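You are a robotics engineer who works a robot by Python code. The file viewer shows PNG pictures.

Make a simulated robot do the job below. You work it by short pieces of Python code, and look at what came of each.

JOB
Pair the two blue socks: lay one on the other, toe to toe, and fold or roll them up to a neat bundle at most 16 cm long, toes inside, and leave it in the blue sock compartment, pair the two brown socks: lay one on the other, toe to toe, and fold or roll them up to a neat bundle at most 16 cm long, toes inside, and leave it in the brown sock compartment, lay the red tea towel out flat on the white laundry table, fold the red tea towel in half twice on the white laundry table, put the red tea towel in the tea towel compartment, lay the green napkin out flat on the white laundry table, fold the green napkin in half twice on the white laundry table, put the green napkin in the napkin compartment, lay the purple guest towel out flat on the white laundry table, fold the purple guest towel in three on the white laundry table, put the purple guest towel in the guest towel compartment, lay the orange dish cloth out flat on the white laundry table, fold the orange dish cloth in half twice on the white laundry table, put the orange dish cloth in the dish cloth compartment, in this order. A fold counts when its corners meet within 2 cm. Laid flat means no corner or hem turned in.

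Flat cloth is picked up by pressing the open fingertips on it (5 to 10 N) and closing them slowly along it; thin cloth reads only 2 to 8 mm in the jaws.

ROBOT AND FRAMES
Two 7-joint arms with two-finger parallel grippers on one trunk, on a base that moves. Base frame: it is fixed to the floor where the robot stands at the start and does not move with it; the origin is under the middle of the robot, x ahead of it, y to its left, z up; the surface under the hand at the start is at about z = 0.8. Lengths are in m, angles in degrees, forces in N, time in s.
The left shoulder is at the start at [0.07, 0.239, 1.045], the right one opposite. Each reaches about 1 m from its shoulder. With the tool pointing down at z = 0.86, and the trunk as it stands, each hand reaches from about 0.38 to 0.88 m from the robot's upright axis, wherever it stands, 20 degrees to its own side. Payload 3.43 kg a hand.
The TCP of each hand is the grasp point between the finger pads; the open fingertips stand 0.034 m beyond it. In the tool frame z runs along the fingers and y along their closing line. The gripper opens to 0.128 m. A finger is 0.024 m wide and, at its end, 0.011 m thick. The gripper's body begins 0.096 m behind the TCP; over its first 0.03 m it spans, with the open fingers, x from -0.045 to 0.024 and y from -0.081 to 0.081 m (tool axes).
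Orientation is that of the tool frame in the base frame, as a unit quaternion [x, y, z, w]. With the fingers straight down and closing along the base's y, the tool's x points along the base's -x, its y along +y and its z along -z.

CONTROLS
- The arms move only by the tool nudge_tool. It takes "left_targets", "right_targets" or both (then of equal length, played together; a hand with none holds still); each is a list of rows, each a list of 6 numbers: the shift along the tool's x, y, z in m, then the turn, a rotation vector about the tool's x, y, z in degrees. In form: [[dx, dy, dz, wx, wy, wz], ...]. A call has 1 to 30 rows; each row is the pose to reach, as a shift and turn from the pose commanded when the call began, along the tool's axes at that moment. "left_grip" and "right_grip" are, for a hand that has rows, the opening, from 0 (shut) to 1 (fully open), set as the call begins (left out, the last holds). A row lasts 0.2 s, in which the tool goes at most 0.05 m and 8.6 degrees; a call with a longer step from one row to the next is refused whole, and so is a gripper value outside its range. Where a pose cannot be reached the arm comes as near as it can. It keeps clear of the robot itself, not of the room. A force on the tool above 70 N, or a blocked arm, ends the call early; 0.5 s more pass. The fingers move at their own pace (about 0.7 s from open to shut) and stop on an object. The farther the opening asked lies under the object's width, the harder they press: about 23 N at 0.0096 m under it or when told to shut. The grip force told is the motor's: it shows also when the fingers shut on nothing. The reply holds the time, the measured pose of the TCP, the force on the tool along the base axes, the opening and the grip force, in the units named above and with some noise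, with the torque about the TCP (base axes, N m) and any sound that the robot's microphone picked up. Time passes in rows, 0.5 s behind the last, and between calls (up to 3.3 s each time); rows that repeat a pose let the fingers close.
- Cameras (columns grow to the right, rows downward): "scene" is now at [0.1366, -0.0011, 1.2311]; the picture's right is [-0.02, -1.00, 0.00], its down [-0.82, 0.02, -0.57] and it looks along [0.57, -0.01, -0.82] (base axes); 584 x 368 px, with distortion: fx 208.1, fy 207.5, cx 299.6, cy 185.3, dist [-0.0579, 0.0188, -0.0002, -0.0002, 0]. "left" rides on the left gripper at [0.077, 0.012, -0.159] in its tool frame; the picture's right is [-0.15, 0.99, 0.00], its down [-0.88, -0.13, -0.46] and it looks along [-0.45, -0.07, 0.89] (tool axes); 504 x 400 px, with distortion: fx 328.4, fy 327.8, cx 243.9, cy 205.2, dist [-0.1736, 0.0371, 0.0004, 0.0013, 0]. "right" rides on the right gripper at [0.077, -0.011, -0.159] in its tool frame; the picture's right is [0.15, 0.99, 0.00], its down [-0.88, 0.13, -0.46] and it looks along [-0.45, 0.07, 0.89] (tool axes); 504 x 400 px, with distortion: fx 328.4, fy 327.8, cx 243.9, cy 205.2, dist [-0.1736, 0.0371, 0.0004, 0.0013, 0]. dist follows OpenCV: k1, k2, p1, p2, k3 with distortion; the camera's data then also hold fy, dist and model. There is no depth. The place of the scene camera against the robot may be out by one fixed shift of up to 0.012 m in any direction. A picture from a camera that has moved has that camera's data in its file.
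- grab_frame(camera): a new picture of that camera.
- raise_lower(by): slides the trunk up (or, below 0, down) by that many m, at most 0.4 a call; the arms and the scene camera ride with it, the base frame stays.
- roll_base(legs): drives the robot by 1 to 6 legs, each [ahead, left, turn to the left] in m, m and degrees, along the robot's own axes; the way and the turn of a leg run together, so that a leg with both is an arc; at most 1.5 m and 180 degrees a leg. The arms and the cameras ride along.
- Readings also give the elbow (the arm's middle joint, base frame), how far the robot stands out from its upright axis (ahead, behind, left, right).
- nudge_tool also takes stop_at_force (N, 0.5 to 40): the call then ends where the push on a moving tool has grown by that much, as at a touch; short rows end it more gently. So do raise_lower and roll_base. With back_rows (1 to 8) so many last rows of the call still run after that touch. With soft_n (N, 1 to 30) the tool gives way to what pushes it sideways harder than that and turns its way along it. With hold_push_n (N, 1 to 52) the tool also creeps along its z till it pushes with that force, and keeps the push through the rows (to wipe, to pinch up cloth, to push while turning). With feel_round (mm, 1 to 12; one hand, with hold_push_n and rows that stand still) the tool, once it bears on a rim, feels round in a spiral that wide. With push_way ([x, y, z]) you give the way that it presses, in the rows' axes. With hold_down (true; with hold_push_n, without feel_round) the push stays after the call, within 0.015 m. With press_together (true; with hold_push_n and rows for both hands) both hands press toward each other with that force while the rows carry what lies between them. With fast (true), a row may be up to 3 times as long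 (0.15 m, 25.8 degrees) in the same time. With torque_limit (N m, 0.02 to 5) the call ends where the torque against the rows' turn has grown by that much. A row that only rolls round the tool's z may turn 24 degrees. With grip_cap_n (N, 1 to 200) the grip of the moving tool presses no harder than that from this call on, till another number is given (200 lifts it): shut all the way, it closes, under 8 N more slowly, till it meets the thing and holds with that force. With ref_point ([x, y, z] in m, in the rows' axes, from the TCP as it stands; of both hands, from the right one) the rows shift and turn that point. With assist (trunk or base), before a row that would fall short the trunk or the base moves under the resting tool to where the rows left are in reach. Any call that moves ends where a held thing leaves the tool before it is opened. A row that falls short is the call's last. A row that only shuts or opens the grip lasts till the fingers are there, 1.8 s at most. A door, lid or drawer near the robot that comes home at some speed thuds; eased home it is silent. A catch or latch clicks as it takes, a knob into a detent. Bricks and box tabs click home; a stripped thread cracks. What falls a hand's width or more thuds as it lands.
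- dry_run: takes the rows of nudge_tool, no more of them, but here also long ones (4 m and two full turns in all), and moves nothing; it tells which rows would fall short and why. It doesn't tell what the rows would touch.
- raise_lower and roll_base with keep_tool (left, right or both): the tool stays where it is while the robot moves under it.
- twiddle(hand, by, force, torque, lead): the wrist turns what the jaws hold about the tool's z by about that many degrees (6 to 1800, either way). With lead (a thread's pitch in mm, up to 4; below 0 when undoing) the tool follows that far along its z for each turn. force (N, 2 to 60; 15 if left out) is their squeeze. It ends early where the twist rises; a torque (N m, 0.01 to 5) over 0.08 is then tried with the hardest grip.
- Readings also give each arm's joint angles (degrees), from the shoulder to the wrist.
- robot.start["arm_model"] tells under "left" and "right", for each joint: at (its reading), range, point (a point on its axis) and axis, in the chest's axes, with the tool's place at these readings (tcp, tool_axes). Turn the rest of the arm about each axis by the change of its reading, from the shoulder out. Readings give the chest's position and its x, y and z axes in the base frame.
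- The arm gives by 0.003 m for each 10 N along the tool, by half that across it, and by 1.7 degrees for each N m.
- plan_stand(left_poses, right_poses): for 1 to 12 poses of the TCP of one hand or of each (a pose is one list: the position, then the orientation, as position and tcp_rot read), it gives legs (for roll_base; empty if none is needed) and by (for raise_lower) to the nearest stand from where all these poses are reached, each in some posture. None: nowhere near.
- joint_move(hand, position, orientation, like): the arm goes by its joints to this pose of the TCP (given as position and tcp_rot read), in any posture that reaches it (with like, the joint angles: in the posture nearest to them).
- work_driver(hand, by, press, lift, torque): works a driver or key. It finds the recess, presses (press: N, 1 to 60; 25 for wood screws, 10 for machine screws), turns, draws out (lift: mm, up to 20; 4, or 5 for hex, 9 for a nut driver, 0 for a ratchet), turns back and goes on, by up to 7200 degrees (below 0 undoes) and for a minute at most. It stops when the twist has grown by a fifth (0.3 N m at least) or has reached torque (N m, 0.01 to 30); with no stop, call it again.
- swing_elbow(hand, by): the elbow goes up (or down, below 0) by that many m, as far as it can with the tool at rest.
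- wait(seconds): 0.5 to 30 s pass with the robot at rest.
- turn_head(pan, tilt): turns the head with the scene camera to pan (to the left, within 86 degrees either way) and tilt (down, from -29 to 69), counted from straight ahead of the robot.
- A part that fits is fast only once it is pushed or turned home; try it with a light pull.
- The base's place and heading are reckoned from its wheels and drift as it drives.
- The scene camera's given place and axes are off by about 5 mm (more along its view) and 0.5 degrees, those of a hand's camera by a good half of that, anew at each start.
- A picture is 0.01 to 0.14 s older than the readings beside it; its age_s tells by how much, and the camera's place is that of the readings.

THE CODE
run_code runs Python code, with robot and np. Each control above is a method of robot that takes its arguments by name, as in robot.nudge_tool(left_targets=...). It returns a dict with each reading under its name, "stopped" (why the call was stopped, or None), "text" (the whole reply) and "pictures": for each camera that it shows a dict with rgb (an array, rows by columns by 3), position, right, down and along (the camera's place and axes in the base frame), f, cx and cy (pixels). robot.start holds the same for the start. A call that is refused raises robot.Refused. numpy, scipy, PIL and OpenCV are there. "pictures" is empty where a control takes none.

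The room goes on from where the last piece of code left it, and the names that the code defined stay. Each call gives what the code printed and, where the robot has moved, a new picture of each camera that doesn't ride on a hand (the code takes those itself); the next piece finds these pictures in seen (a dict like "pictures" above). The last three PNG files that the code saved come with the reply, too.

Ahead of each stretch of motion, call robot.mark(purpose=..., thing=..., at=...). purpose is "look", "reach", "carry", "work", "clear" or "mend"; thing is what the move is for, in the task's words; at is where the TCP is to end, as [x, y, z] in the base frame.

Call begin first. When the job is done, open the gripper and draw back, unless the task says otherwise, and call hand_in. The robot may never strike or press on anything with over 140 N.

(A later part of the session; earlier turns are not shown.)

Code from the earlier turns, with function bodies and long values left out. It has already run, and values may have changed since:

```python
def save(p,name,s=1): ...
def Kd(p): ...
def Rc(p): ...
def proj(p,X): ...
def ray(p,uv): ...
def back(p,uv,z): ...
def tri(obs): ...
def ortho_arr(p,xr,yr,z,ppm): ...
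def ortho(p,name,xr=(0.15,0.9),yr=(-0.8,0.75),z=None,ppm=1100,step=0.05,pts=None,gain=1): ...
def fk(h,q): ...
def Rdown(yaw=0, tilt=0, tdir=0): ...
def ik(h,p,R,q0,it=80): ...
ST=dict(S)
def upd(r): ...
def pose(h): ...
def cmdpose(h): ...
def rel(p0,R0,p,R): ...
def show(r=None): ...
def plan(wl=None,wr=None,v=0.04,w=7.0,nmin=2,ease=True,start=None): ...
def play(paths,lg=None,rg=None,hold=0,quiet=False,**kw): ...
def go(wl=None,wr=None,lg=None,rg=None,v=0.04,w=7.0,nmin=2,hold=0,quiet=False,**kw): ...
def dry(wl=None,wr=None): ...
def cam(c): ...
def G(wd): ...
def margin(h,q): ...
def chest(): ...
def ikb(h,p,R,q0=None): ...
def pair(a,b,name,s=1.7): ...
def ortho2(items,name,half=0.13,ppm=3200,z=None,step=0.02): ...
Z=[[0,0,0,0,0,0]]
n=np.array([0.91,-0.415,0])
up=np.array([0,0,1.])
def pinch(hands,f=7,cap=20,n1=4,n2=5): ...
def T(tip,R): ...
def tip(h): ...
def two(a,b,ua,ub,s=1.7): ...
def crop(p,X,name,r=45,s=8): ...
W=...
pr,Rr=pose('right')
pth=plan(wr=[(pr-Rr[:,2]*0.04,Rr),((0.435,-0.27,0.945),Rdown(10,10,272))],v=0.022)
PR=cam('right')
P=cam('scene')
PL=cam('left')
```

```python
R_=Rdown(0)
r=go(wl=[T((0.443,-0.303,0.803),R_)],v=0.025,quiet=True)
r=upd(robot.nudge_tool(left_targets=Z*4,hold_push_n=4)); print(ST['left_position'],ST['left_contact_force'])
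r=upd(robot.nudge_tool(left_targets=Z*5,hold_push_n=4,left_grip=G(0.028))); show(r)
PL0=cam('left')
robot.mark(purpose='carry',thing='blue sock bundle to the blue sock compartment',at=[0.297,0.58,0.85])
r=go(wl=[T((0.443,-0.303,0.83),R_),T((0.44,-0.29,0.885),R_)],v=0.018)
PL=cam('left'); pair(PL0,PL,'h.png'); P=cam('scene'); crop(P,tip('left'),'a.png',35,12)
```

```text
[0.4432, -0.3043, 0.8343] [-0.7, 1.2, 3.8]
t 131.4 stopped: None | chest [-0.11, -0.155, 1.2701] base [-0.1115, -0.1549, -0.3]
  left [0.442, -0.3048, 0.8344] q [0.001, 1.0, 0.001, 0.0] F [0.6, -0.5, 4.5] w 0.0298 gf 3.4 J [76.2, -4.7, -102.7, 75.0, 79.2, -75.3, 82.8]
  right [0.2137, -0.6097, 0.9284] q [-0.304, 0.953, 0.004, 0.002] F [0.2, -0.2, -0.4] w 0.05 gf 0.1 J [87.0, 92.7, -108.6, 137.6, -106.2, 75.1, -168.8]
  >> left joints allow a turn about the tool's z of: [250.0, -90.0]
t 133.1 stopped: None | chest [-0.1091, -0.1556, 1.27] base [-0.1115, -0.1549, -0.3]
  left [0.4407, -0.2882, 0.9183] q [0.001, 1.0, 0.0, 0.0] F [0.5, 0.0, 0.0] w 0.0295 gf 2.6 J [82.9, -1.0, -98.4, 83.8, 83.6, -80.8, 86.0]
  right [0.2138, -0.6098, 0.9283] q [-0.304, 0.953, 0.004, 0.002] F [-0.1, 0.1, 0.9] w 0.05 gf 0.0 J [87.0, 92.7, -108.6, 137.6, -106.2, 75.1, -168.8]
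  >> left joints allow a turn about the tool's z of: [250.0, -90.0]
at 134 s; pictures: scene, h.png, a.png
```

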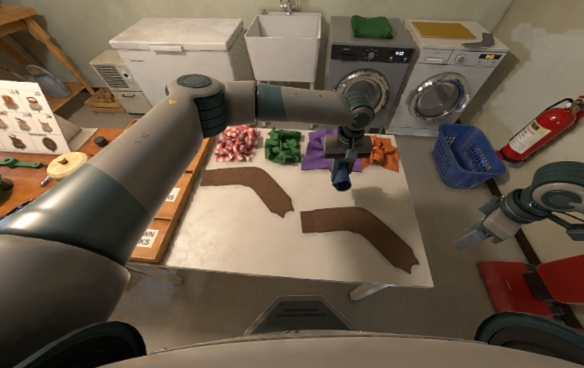

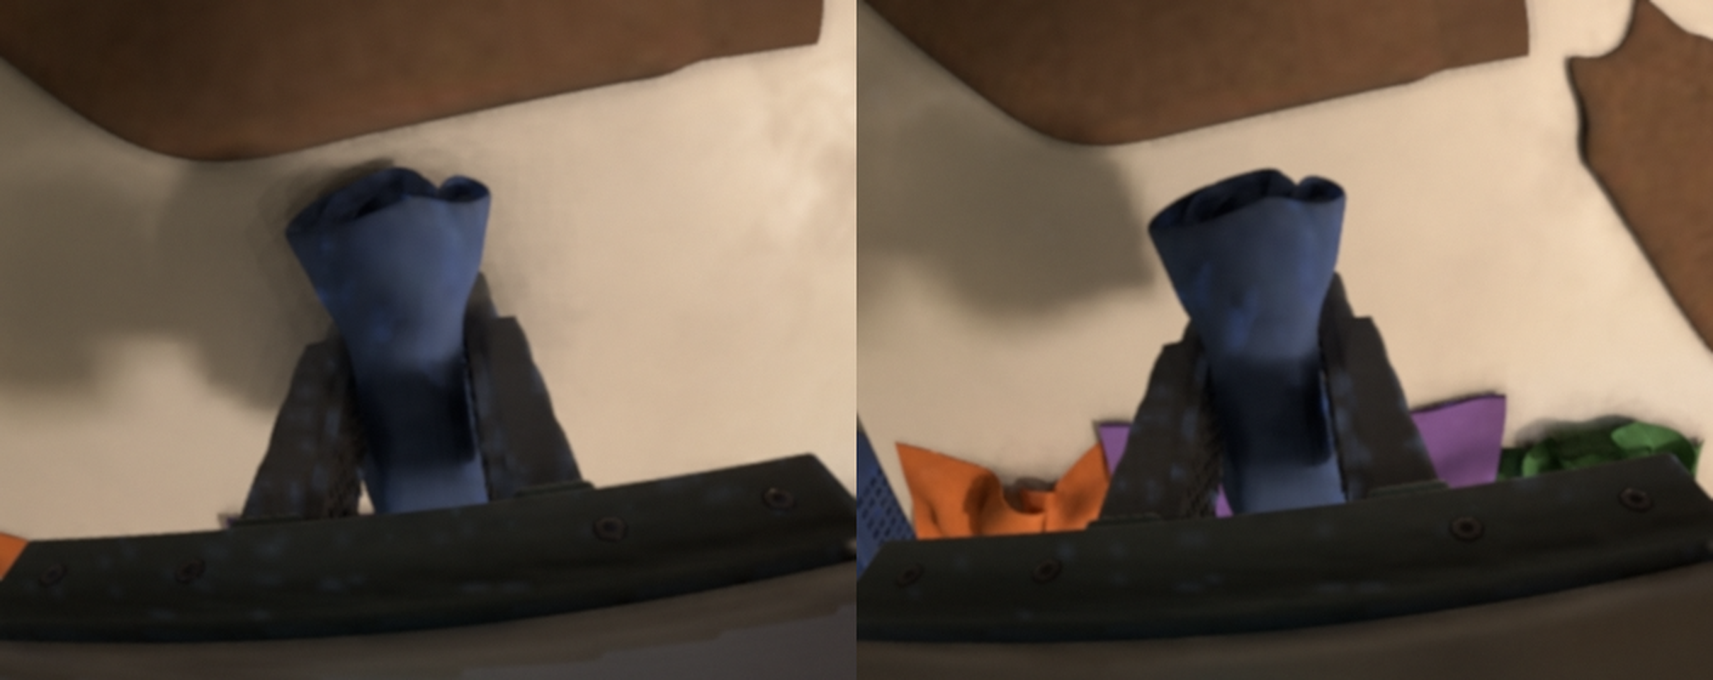

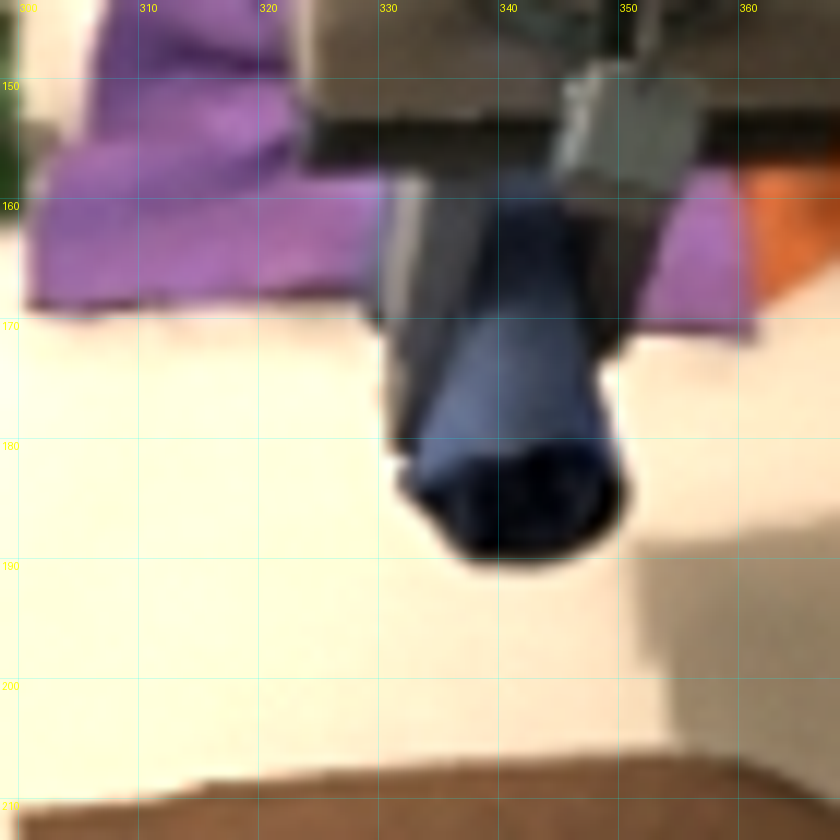

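```python
r=go(wl=[T((0.42,-0.1,0.91),Rdown(-2)),T((0.34,0.3,0.91),Rdown(-4)),T((0.298,0.45,0.90),Rdown(-5))],v=0.042,quiet=True)
r=upd(robot.roll_base(legs=[[0,0.13,0]])); show(r)
PL=cam('left'); save(PL,'h.png',2); ortho2([(PL,(0.297,0.58))],'o.png',z=0.808,half=0.16,ppm=2600)
```

```text
t 145.6 stopped: None | chest [-0.1099, -0.0206, 1.2695] base [-0.1073, -0.0214, -0.1]
  left [0.2985, 0.5811, 0.9326] q [0.043, 0.999, -0.001, 0.0] F [0.5, 0.5, -0.6] w 0.0294 gf 2.2 J [84.2, 92.0, -100.3, 108.6, 84.9, -74.5, 12.6]
  right [0.2148, -0.4743, 0.9309] q [-0.307, 0.952, 0.0, 0.001] F [-0.5, 0.5, -0.3] w 0.05 gf 0.0 J [87.1, 92.5, -108.6, 137.3, -106.0, 75.3, -169.3]
at 146 s; pictures: scene, h.png, o.png
```

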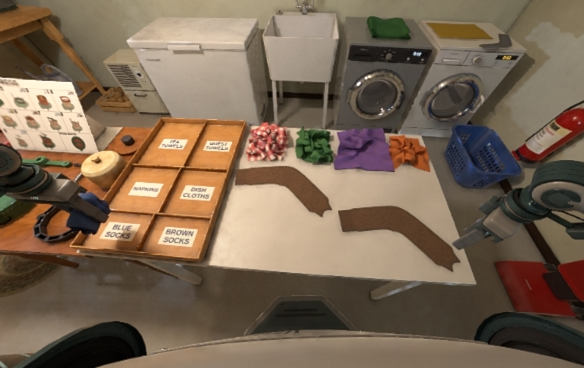

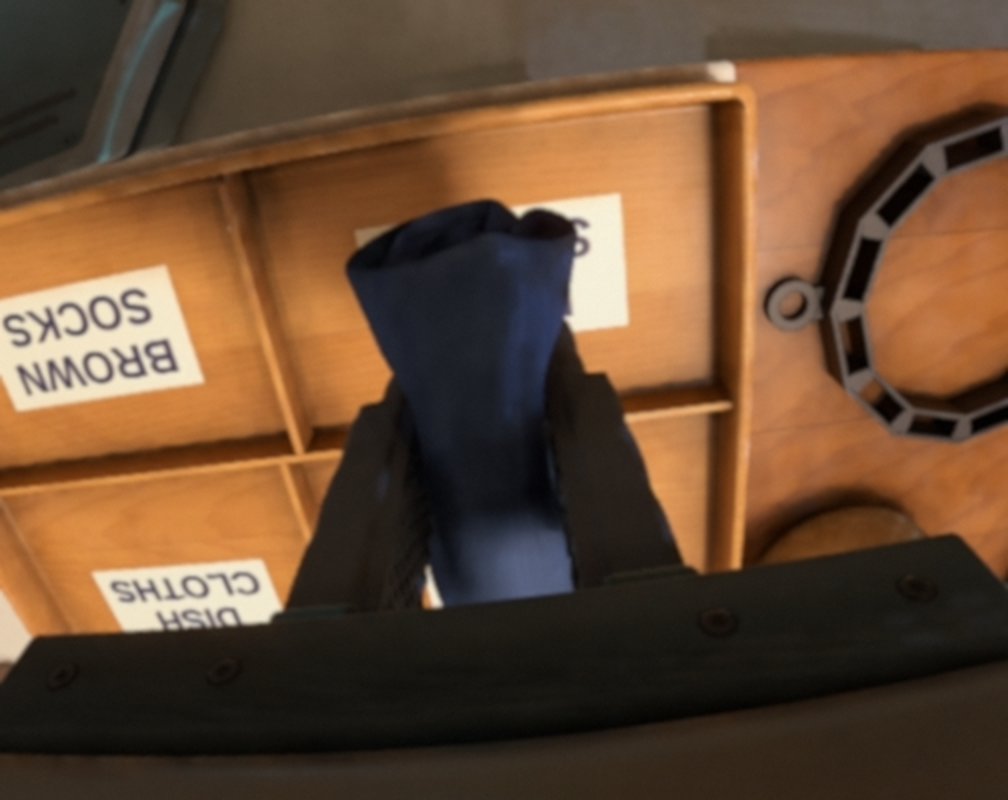

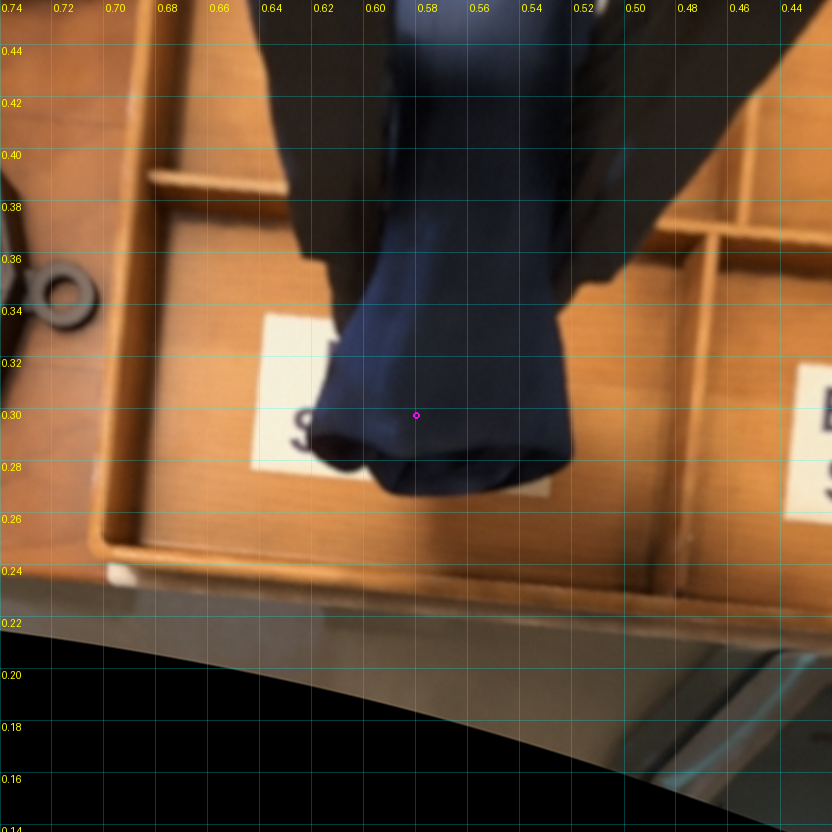

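```python
R_=Rdown(-5)
r=go(wl=[T((0.297,0.582,0.83),R_)],v=0.025,quiet=True)
r=go(wl=[T((0.297,0.580,0.810),R_)],v=0.008,stop_at_force=3)
PL0=cam('left')
robot.mark(purpose='clear',thing='blue sock bundle',at=[0.30,0.575,0.94])
p,R=cmdpose('left')
pth=plan(wl=[(p+[0,0,0.05],R),((0.30,0.575,0.94),R)],v=0.025); pth['left']=[(p,R)]*3+pth['left']
r=play(pth,lg=G(0.105))
PL=cam('left'); pair(PL0,PL,'h.png'); ortho2([(PL,(0.297,0.58))],'o.png',z=0.83,half=0.16,ppm=2600)
```

```text
t 148.3 stopped: None | chest [-0.1095, -0.0216, 1.2691] base [-0.1073, -0.0217, -0.1]
  left [0.2969, 0.5811, 0.8431] q [0.043, 0.999, 0.0, 0.0] F [0.2, 0.2, 1.8] w 0.0295 gf 2.3 J [75.2, 87.5, -105.4, 103.8, 81.3, -60.8, 13.9]
  right [0.2139, -0.4754, 0.9292] q [-0.307, 0.952, 0.001, 0.0] F [-0.2, -0.7, 0.0] w 0.05 gf 0.0 J [87.1, 92.5, -108.6, 137.3, -106.0, 75.3, -169.3]
  >> left joints allow a turn about the tool's z of: [180.0, -150.0]
t 151.0 stopped: None | chest [-0.1096, -0.0214, 1.269] base [-0.1073, -0.0217, -0.1]
  left [0.2989, 0.5746, 0.9395] q [0.043, 0.999, 0.0, -0.001] F [-0.1, 0.7, 0.5] w 0.1049 gf 0.0 J [80.7, 91.9, -96.0, 109.7, 85.0, -75.5, 13.7]
  right [0.2139, -0.4753, 0.9293] q [-0.308, 0.951, 0.002, 0.0] F [0.1, 0.2, -0.1] w 0.05 gf 0.0 J [87.1, 92.5, -108.6, 137.3, -106.0, 75.3, -169.3]
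  >> left joints allow a turn about the tool's z of: [180.0, -150.0]
at 151 s; pictures: scene, h.png, o.png
```

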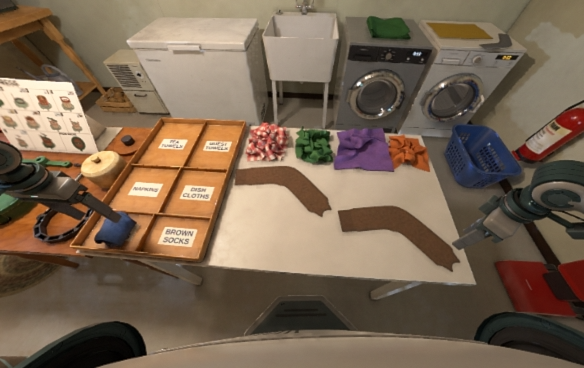

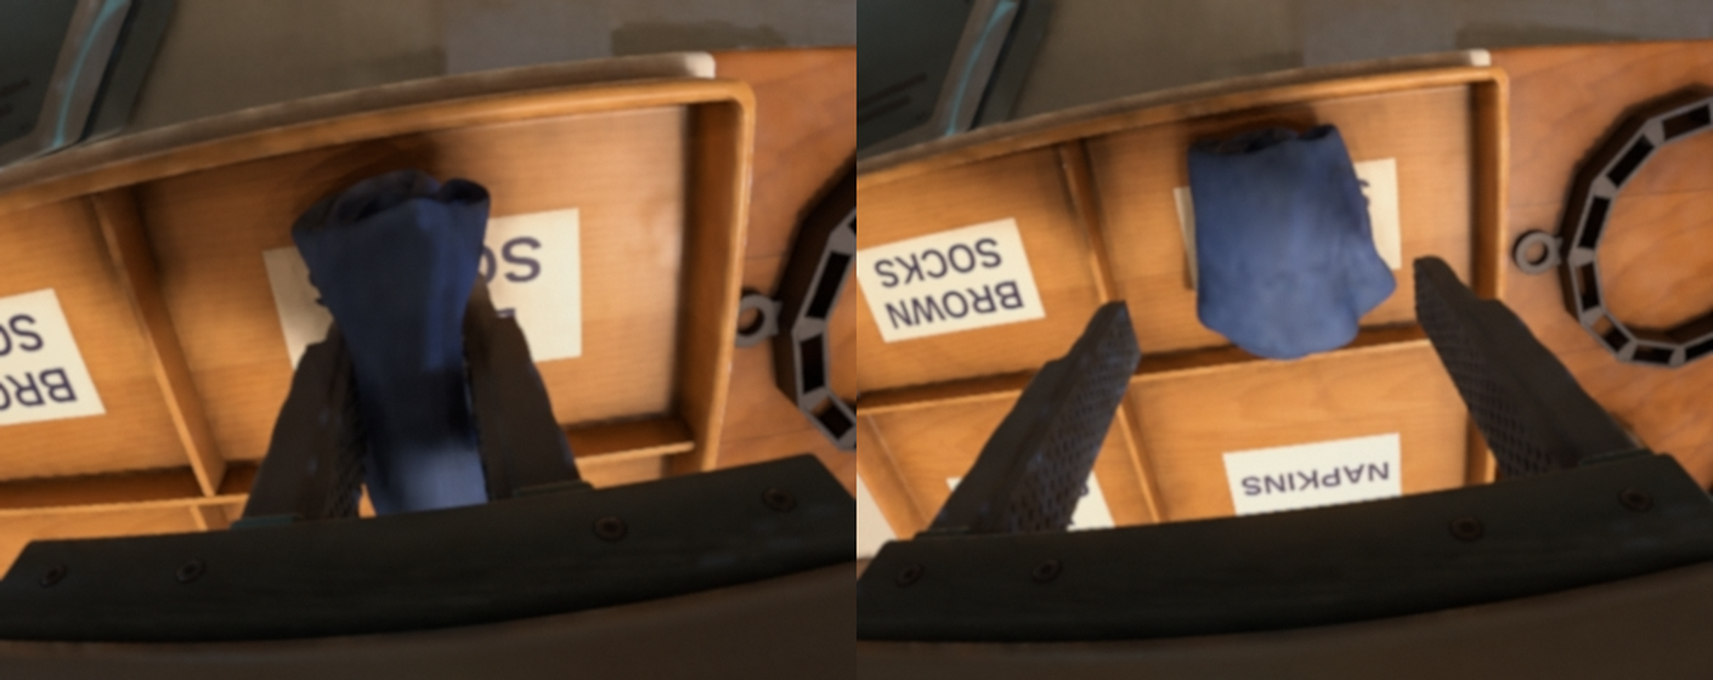

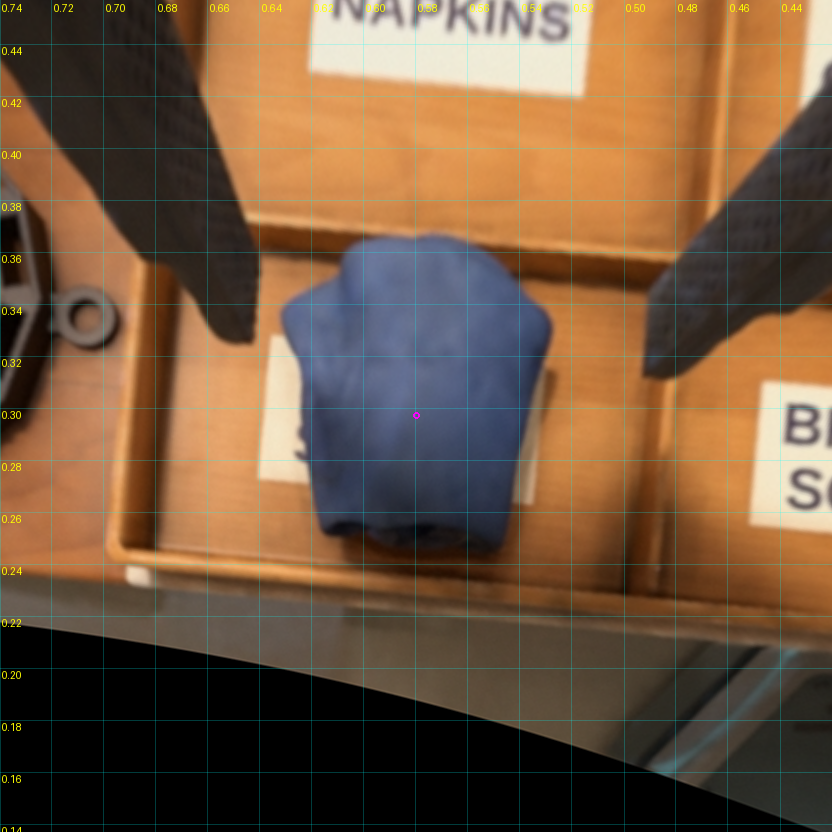

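```python
P=cam('scene'); PR=cam('right')
ortho(P,'s.png',xr=(0.1,0.65),yr=(-0.6,0.3),ppm=1800,z=0.803); ortho2([(PR,(0.19,-0.47))],'o.png',z=0.803)
dry(wl=[((0.32,0.2,0.96),Rdown(-45)),((0.327,-0.185,0.91),Rdown(-86)),((0.327,-0.185,0.836),Rdown(-86))],wr=[((0.2,-0.475,0.92),Rdown(37)),((0.195,-0.472,0.89),Rdown(37)),((0.195,-0.472,0.836),Rdown(37))]);
```

```text
every row is in reach
at 151 s; pictures: scene, s.png, o.png
```

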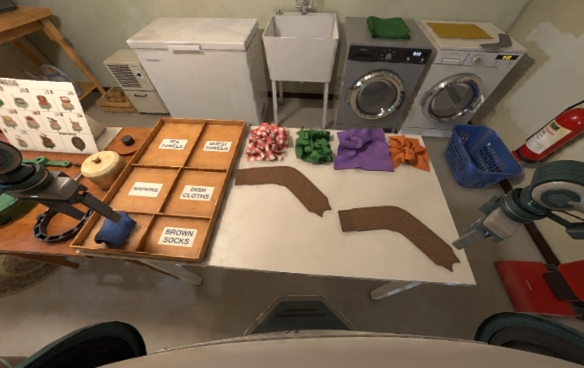

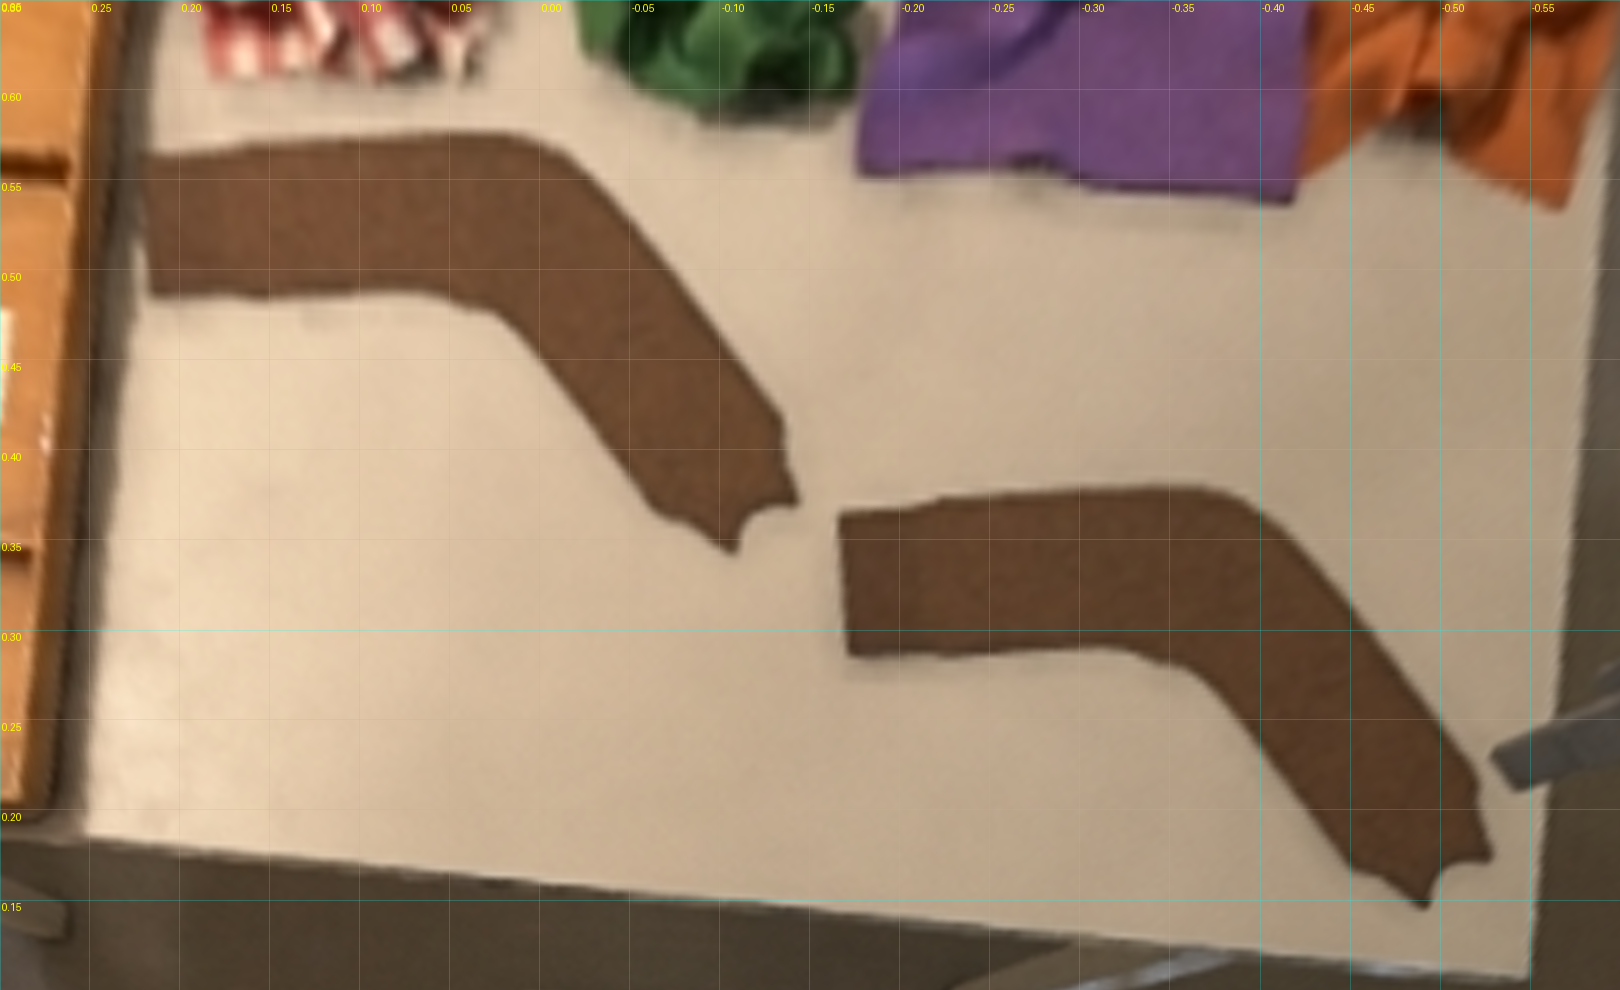

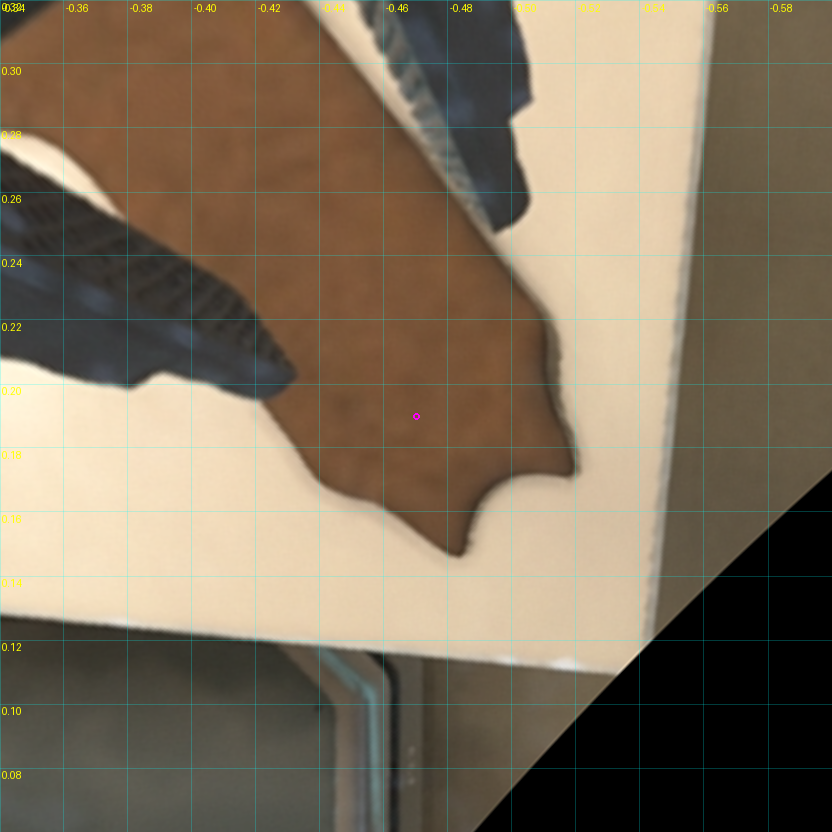

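```python
robot.mark(purpose='reach',thing='brown sock (cuff and toe)',at=[0.327,-0.188,0.836])
r=go(wl=[((0.32,0.2,0.96),Rdown(-45)),((0.327,-0.186,0.90),Rdown(-86))],wr=[((0.205,-0.475,0.92),Rdown(37)),((0.195,-0.474,0.89),Rdown(37))],lg=G(0.04),rg=G(0.04),v=0.045,w=8)
PL=cam('left'); PR=cam('right'); ortho2([(PL,(0.327,-0.186)),(PR,(0.195,-0.474))],'o.png',z=0.803)
```

```text
t 156.0 stopped: None | chest [-0.1077, -0.0255, 1.2696] base [-0.1073, -0.0217, -0.1]
  left [0.3246, -0.1876, 0.8976] q [0.682, 0.731, 0.003, 0.001] F [-0.2, -0.2, 1.2] w 0.0404 gf 0.0 J [79.3, -5.1, -100.0, 97.8, 77.6, -82.8, 18.8]
  right [0.1949, -0.4771, 0.8899] q [-0.317, 0.948, 0.001, 0.002] F [-0.5, -0.4, 0.5] w 0.0395 gf 0.1 J [82.0, 92.6, -112.4, 137.9, -113.7, 69.5, -167.8]
  >> left joints allow a turn about the tool's z of: [190.0, -170.0] / right joints allow a turn about the tool's z of: [340.0, 0.0]
at 156 s; pictures: scene, o.png
```

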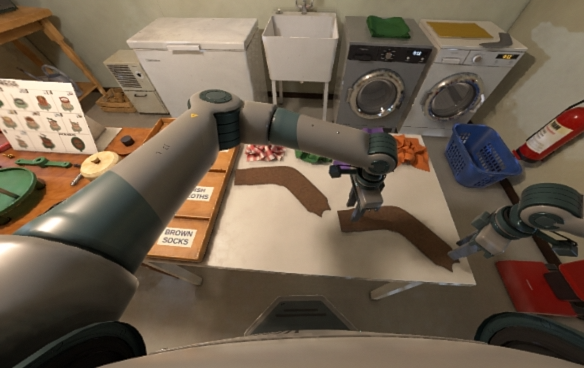

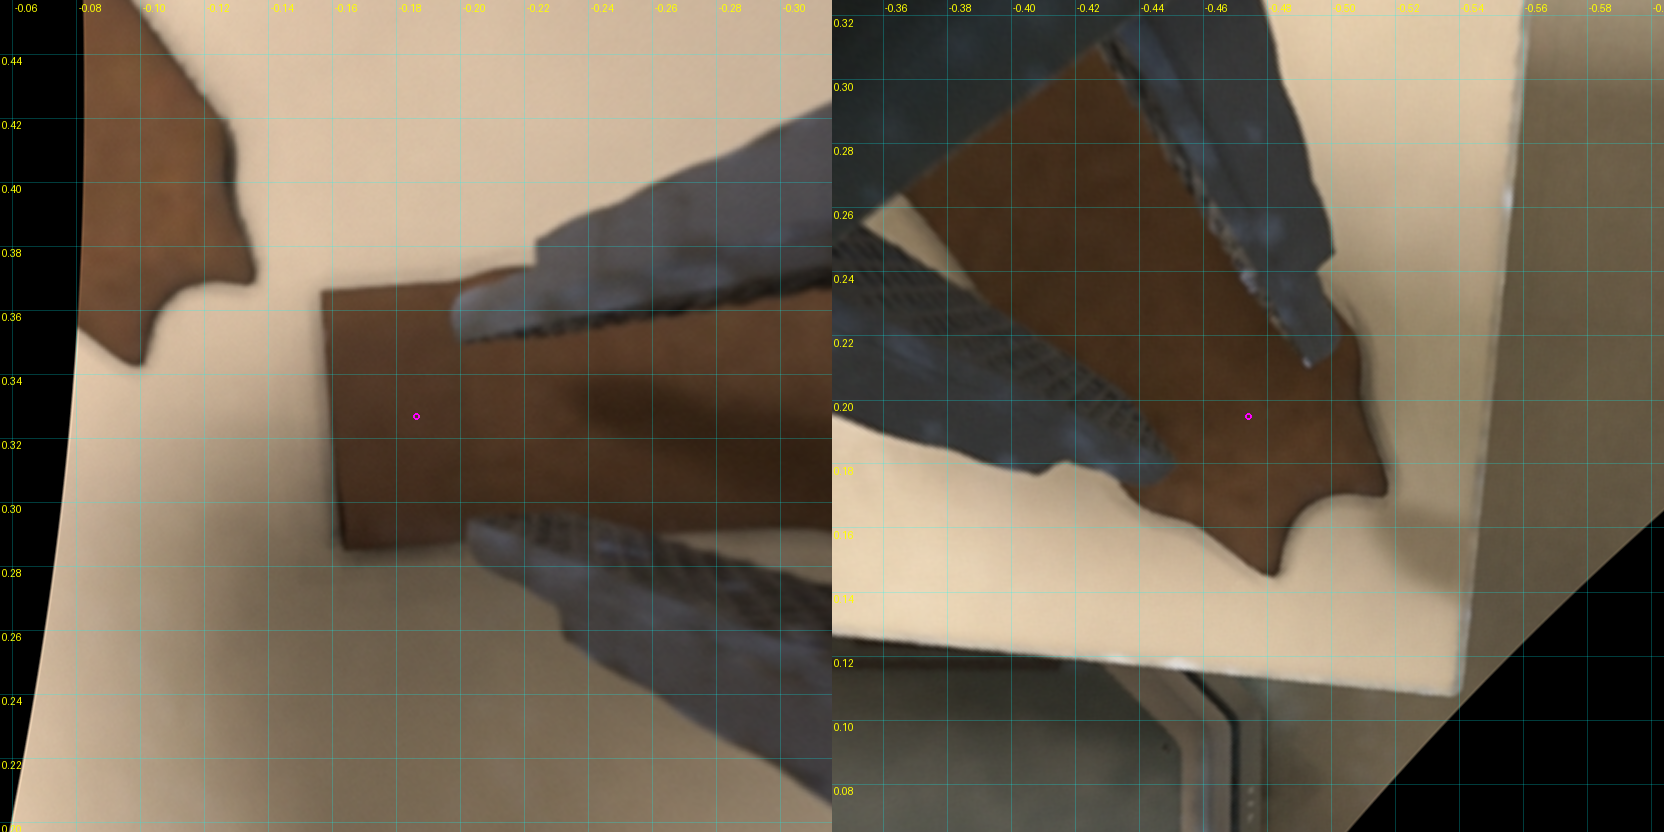

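```python
r=go(wl=[((0.328,-0.186,0.840),Rdown(-86))],wr=[((0.195,-0.473,0.840),Rdown(37))],v=0.025,quiet=True)
pinch(['left','right'])
PL=cam('left'); PR=cam('right'); pair(PL,PR,'h.png')
```

```text
pressed [('left', [0.3277, -0.1842, 0.8357], [0.6, 0.3, 7.8]), ('right', [0.1954, -0.4725, 0.8363], [0.5, -2.0, 7.7])]
t 160.9 stopped: None | chest [-0.1089, -0.0245, 1.2711] base [-0.1073, -0.0217, -0.1]
  left [0.3279, -0.1851, 0.8368] q [0.683, 0.731, -0.001, -0.001] F [0.0, 0.6, 6.6] w 0.004 gf 23.2 J [74.4, -5.4, -104.2, 93.0, 73.5, -78.5, 16.1]
  right [0.1955, -0.4724, 0.8364] q [-0.316, 0.949, 0.0, 0.002] F [-0.2, 0.3, 5.2] w 0.0035 gf 23.5 J [75.6, 87.5, -116.3, 133.6, -121.4, 62.3, -162.9]
  >> left joints allow a turn about the tool's z of: [190.0, -180.0] / right joints allow a turn about the tool's z of: [330.0, -10.0]
at 161 s; pictures: scene, h.png
```

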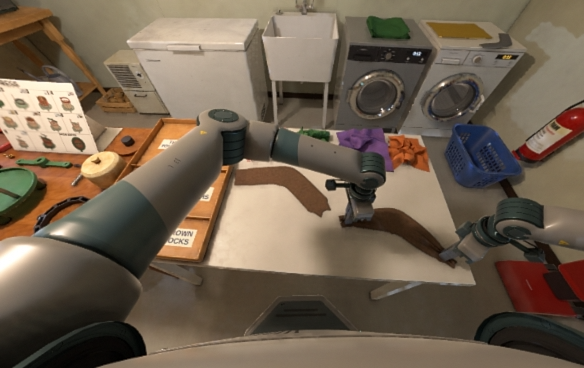

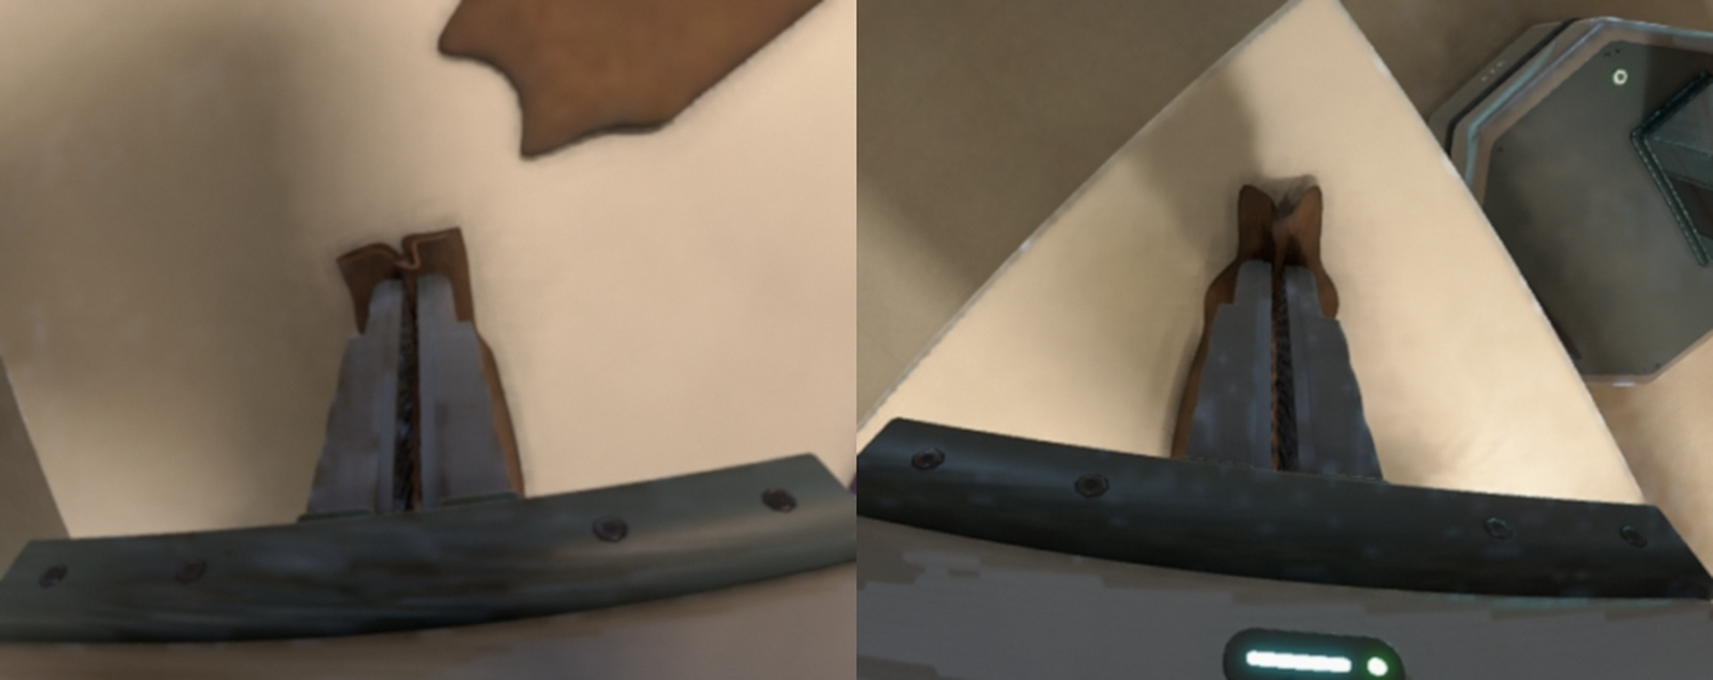

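```python
robot.mark(purpose='carry',thing='brown sock onto the other brown sock',at=[0.526,0.196,0.842])
gL=np.array([0.328,-0.185,0.836]); gR=np.array([0.1955,-0.4724,0.836]); off=np.array([0.198,0.381,0])
wps=[n*0.035+up*0.05,n*0.075+off*0.1+up*0.13,off*0.6+n*0.08+up*0.15,off+n*0.085+up*0.14]
wp2=[off+n*0.085+up*0.11,off+n*0.045+up*0.06,off+up*0.008]
ys=[33,33,37,37]
rr=dry(wl=[(gL+w,Rdown(-86)) for w in wps+wp2],wr=[(gR+w,Rdown(y)) for w,y in zip(wps+wp2,ys+[37]*3)])
if 'short' not in rr['text']:
    pa=plan(wl=[(gL+w,Rdown(-86)) for w in wps],wr=[(gR+w,Rdown(y)) for w,y in zip(wps,ys)],v=0.032)
    r=play(pa,quiet=True)
    r=go(wl=[(gL+w,Rdown(-86)) for w in wp2],wr=[(gR+w,Rdown(37)) for w in wp2],v=0.018)
    PL=cam('left'); PR=cam('right'); pair(PL,PR,'h.png'); P=cam('scene'); ortho(P,'s.png',xr=(0.25,0.7),yr=(-0.25,0.3),ppm=2200,z=0.805)
```

```text
every row is in reach
t 168.5 stopped: None | chest [-0.1063, -0.0213, 1.264] base [-0.1073, -0.0217, -0.1]
  left [0.5251, 0.1956, 0.8464] q [0.682, 0.731, 0.002, 0.002] F [1.3, -0.2, 0.9] w 0.004 gf 23.5 J [77.6, 36.7, -98.6, 90.5, 79.1, -73.9, -29.7]
  right [0.3931, -0.0905, 0.8452] q [-0.315, 0.949, -0.002, -0.001] F [-0.6, 0.4, 0.9] w 0.0039 gf 23.2 J [77.8, 24.6, -103.9, 109.9, -107.5, 76.6, -128.3]
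  >> left joints allow a turn about the tool's z of: [140.0, -200.0] / right joints allow a turn about the tool's z of: [320.0, -40.0]
at 168 s; pictures: scene, h.png, s.png
```

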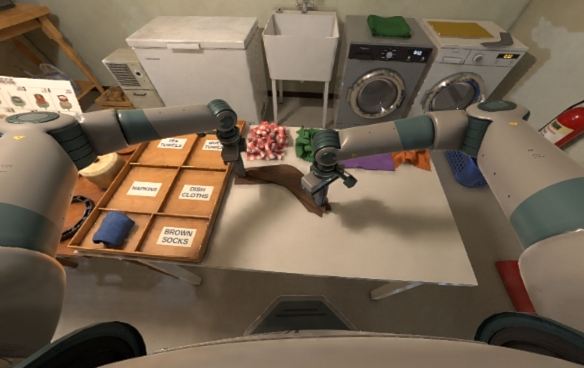

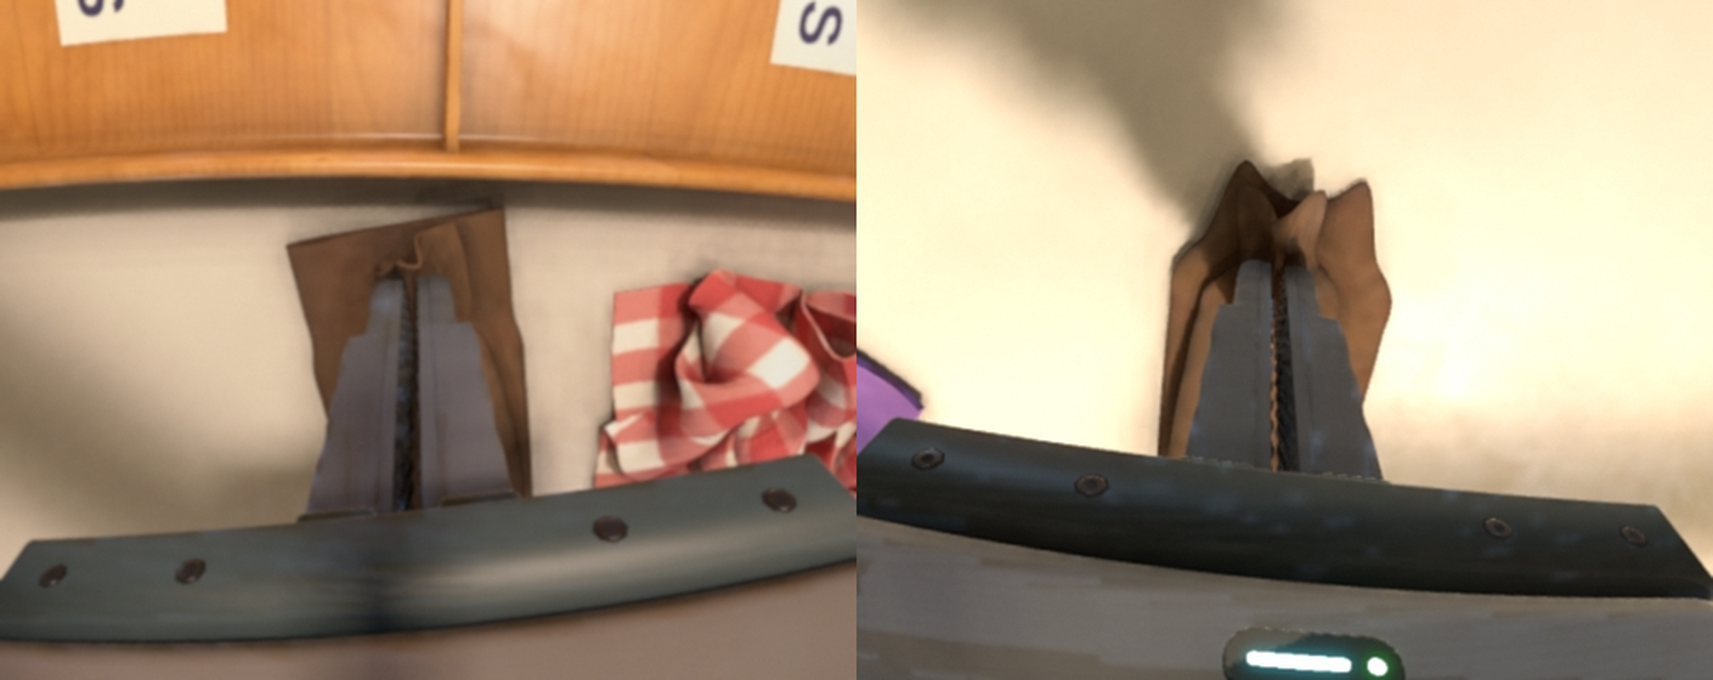

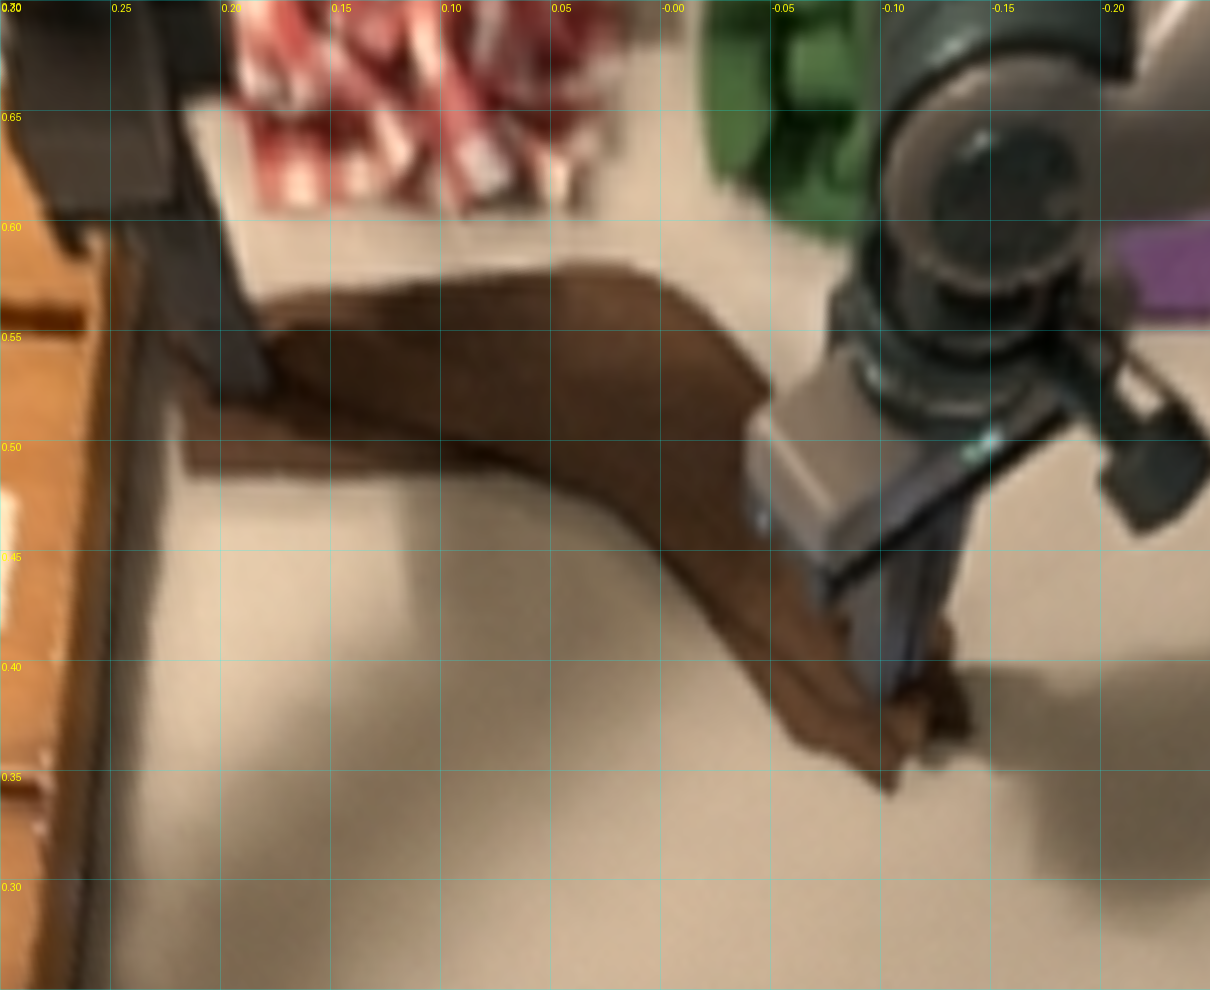

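```python
r=go(wl=[((0.524,0.196,0.840),Rdown(-86))],wr=[((0.392,-0.092,0.840),Rdown(37))],v=0.01,quiet=True)
r=upd(robot.nudge_tool(left_targets=Z*3,right_targets=Z*3,hold_push_n=2)); show(r)
robot.mark(purpose='clear',thing='brown sock',at=[0.50,0.25,0.95])
r=upd(robot.nudge_tool(left_targets=Z*3,right_targets=Z*3,left_grip=G(0.055),right_grip=G(0.05))); show(r)
pl,Rl=pose('left'); pr,Rr=pose('right')
r=go(wl=[(pl+[0,0,0.04],Rl),((0.50,0.25,0.95),Rdown(-86))],wr=[(pr+[0,0,0.035],Rr),((0.385,-0.095,0.895),Rdown(-51))],v=0.03,w=8,quiet=True)
PL=cam('left'); PR=cam('right'); pair(PL,PR,'h.png'); ortho2([(PL,(0.52,0.15)),(PR,(0.385,-0.095))],'o.png',z=0.805)
```

```text
t 170.2 stopped: None | chest [-0.1064, -0.021, 1.2638] base [-0.1073, -0.0217, -0.1]
  left [0.5256, 0.1972, 0.8408] q [0.682, 0.731, -0.002, -0.001] F [0.2, -0.5, 2.8] w 0.004 gf 23.2 J [77.2, 36.5, -98.6, 89.7, 79.4, -73.9, -30.4]
  right [0.3921, -0.093, 0.8401] q [-0.32, 0.947, 0.001, -0.001] F [0.1, 0.8, 1.8] w 0.0039 gf 23.3 J [77.3, 25.1, -104.1, 109.9, -108.0, 75.9, -129.1]
  >> left joints allow a turn about the tool's z of: [140.0, -210.0] / right joints allow a turn about the tool's z of: [320.0, -40.0]
t 171.4 stopped: None | chest [-0.1063, -0.0212, 1.2638] base [-0.1073, -0.0218, -0.1]
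  left [0.5238, 0.1965, 0.8397] q [0.683, 0.73, -0.001, 0.002] F [-0.5, -0.2, 1.2] w 0.0545 gf 0.0 J [77.1, 36.7, -98.6, 90.2, 78.9, -73.6, -30.0]
  right [0.3922, -0.0919, 0.8392] q [-0.32, 0.948, 0.001, -0.002] F [0.2, -0.2, 1.1] w 0.0497 gf 0.0 J [77.3, 25.1, -104.1, 109.8, -108.0, 75.9, -129.1]
  >> left joints allow a turn about the tool's z of: [140.0, -210.0] / right joints allow a turn about the tool's z of: [320.0, -40.0]
at 175 s; pictures: scene, h.png, o.png
```

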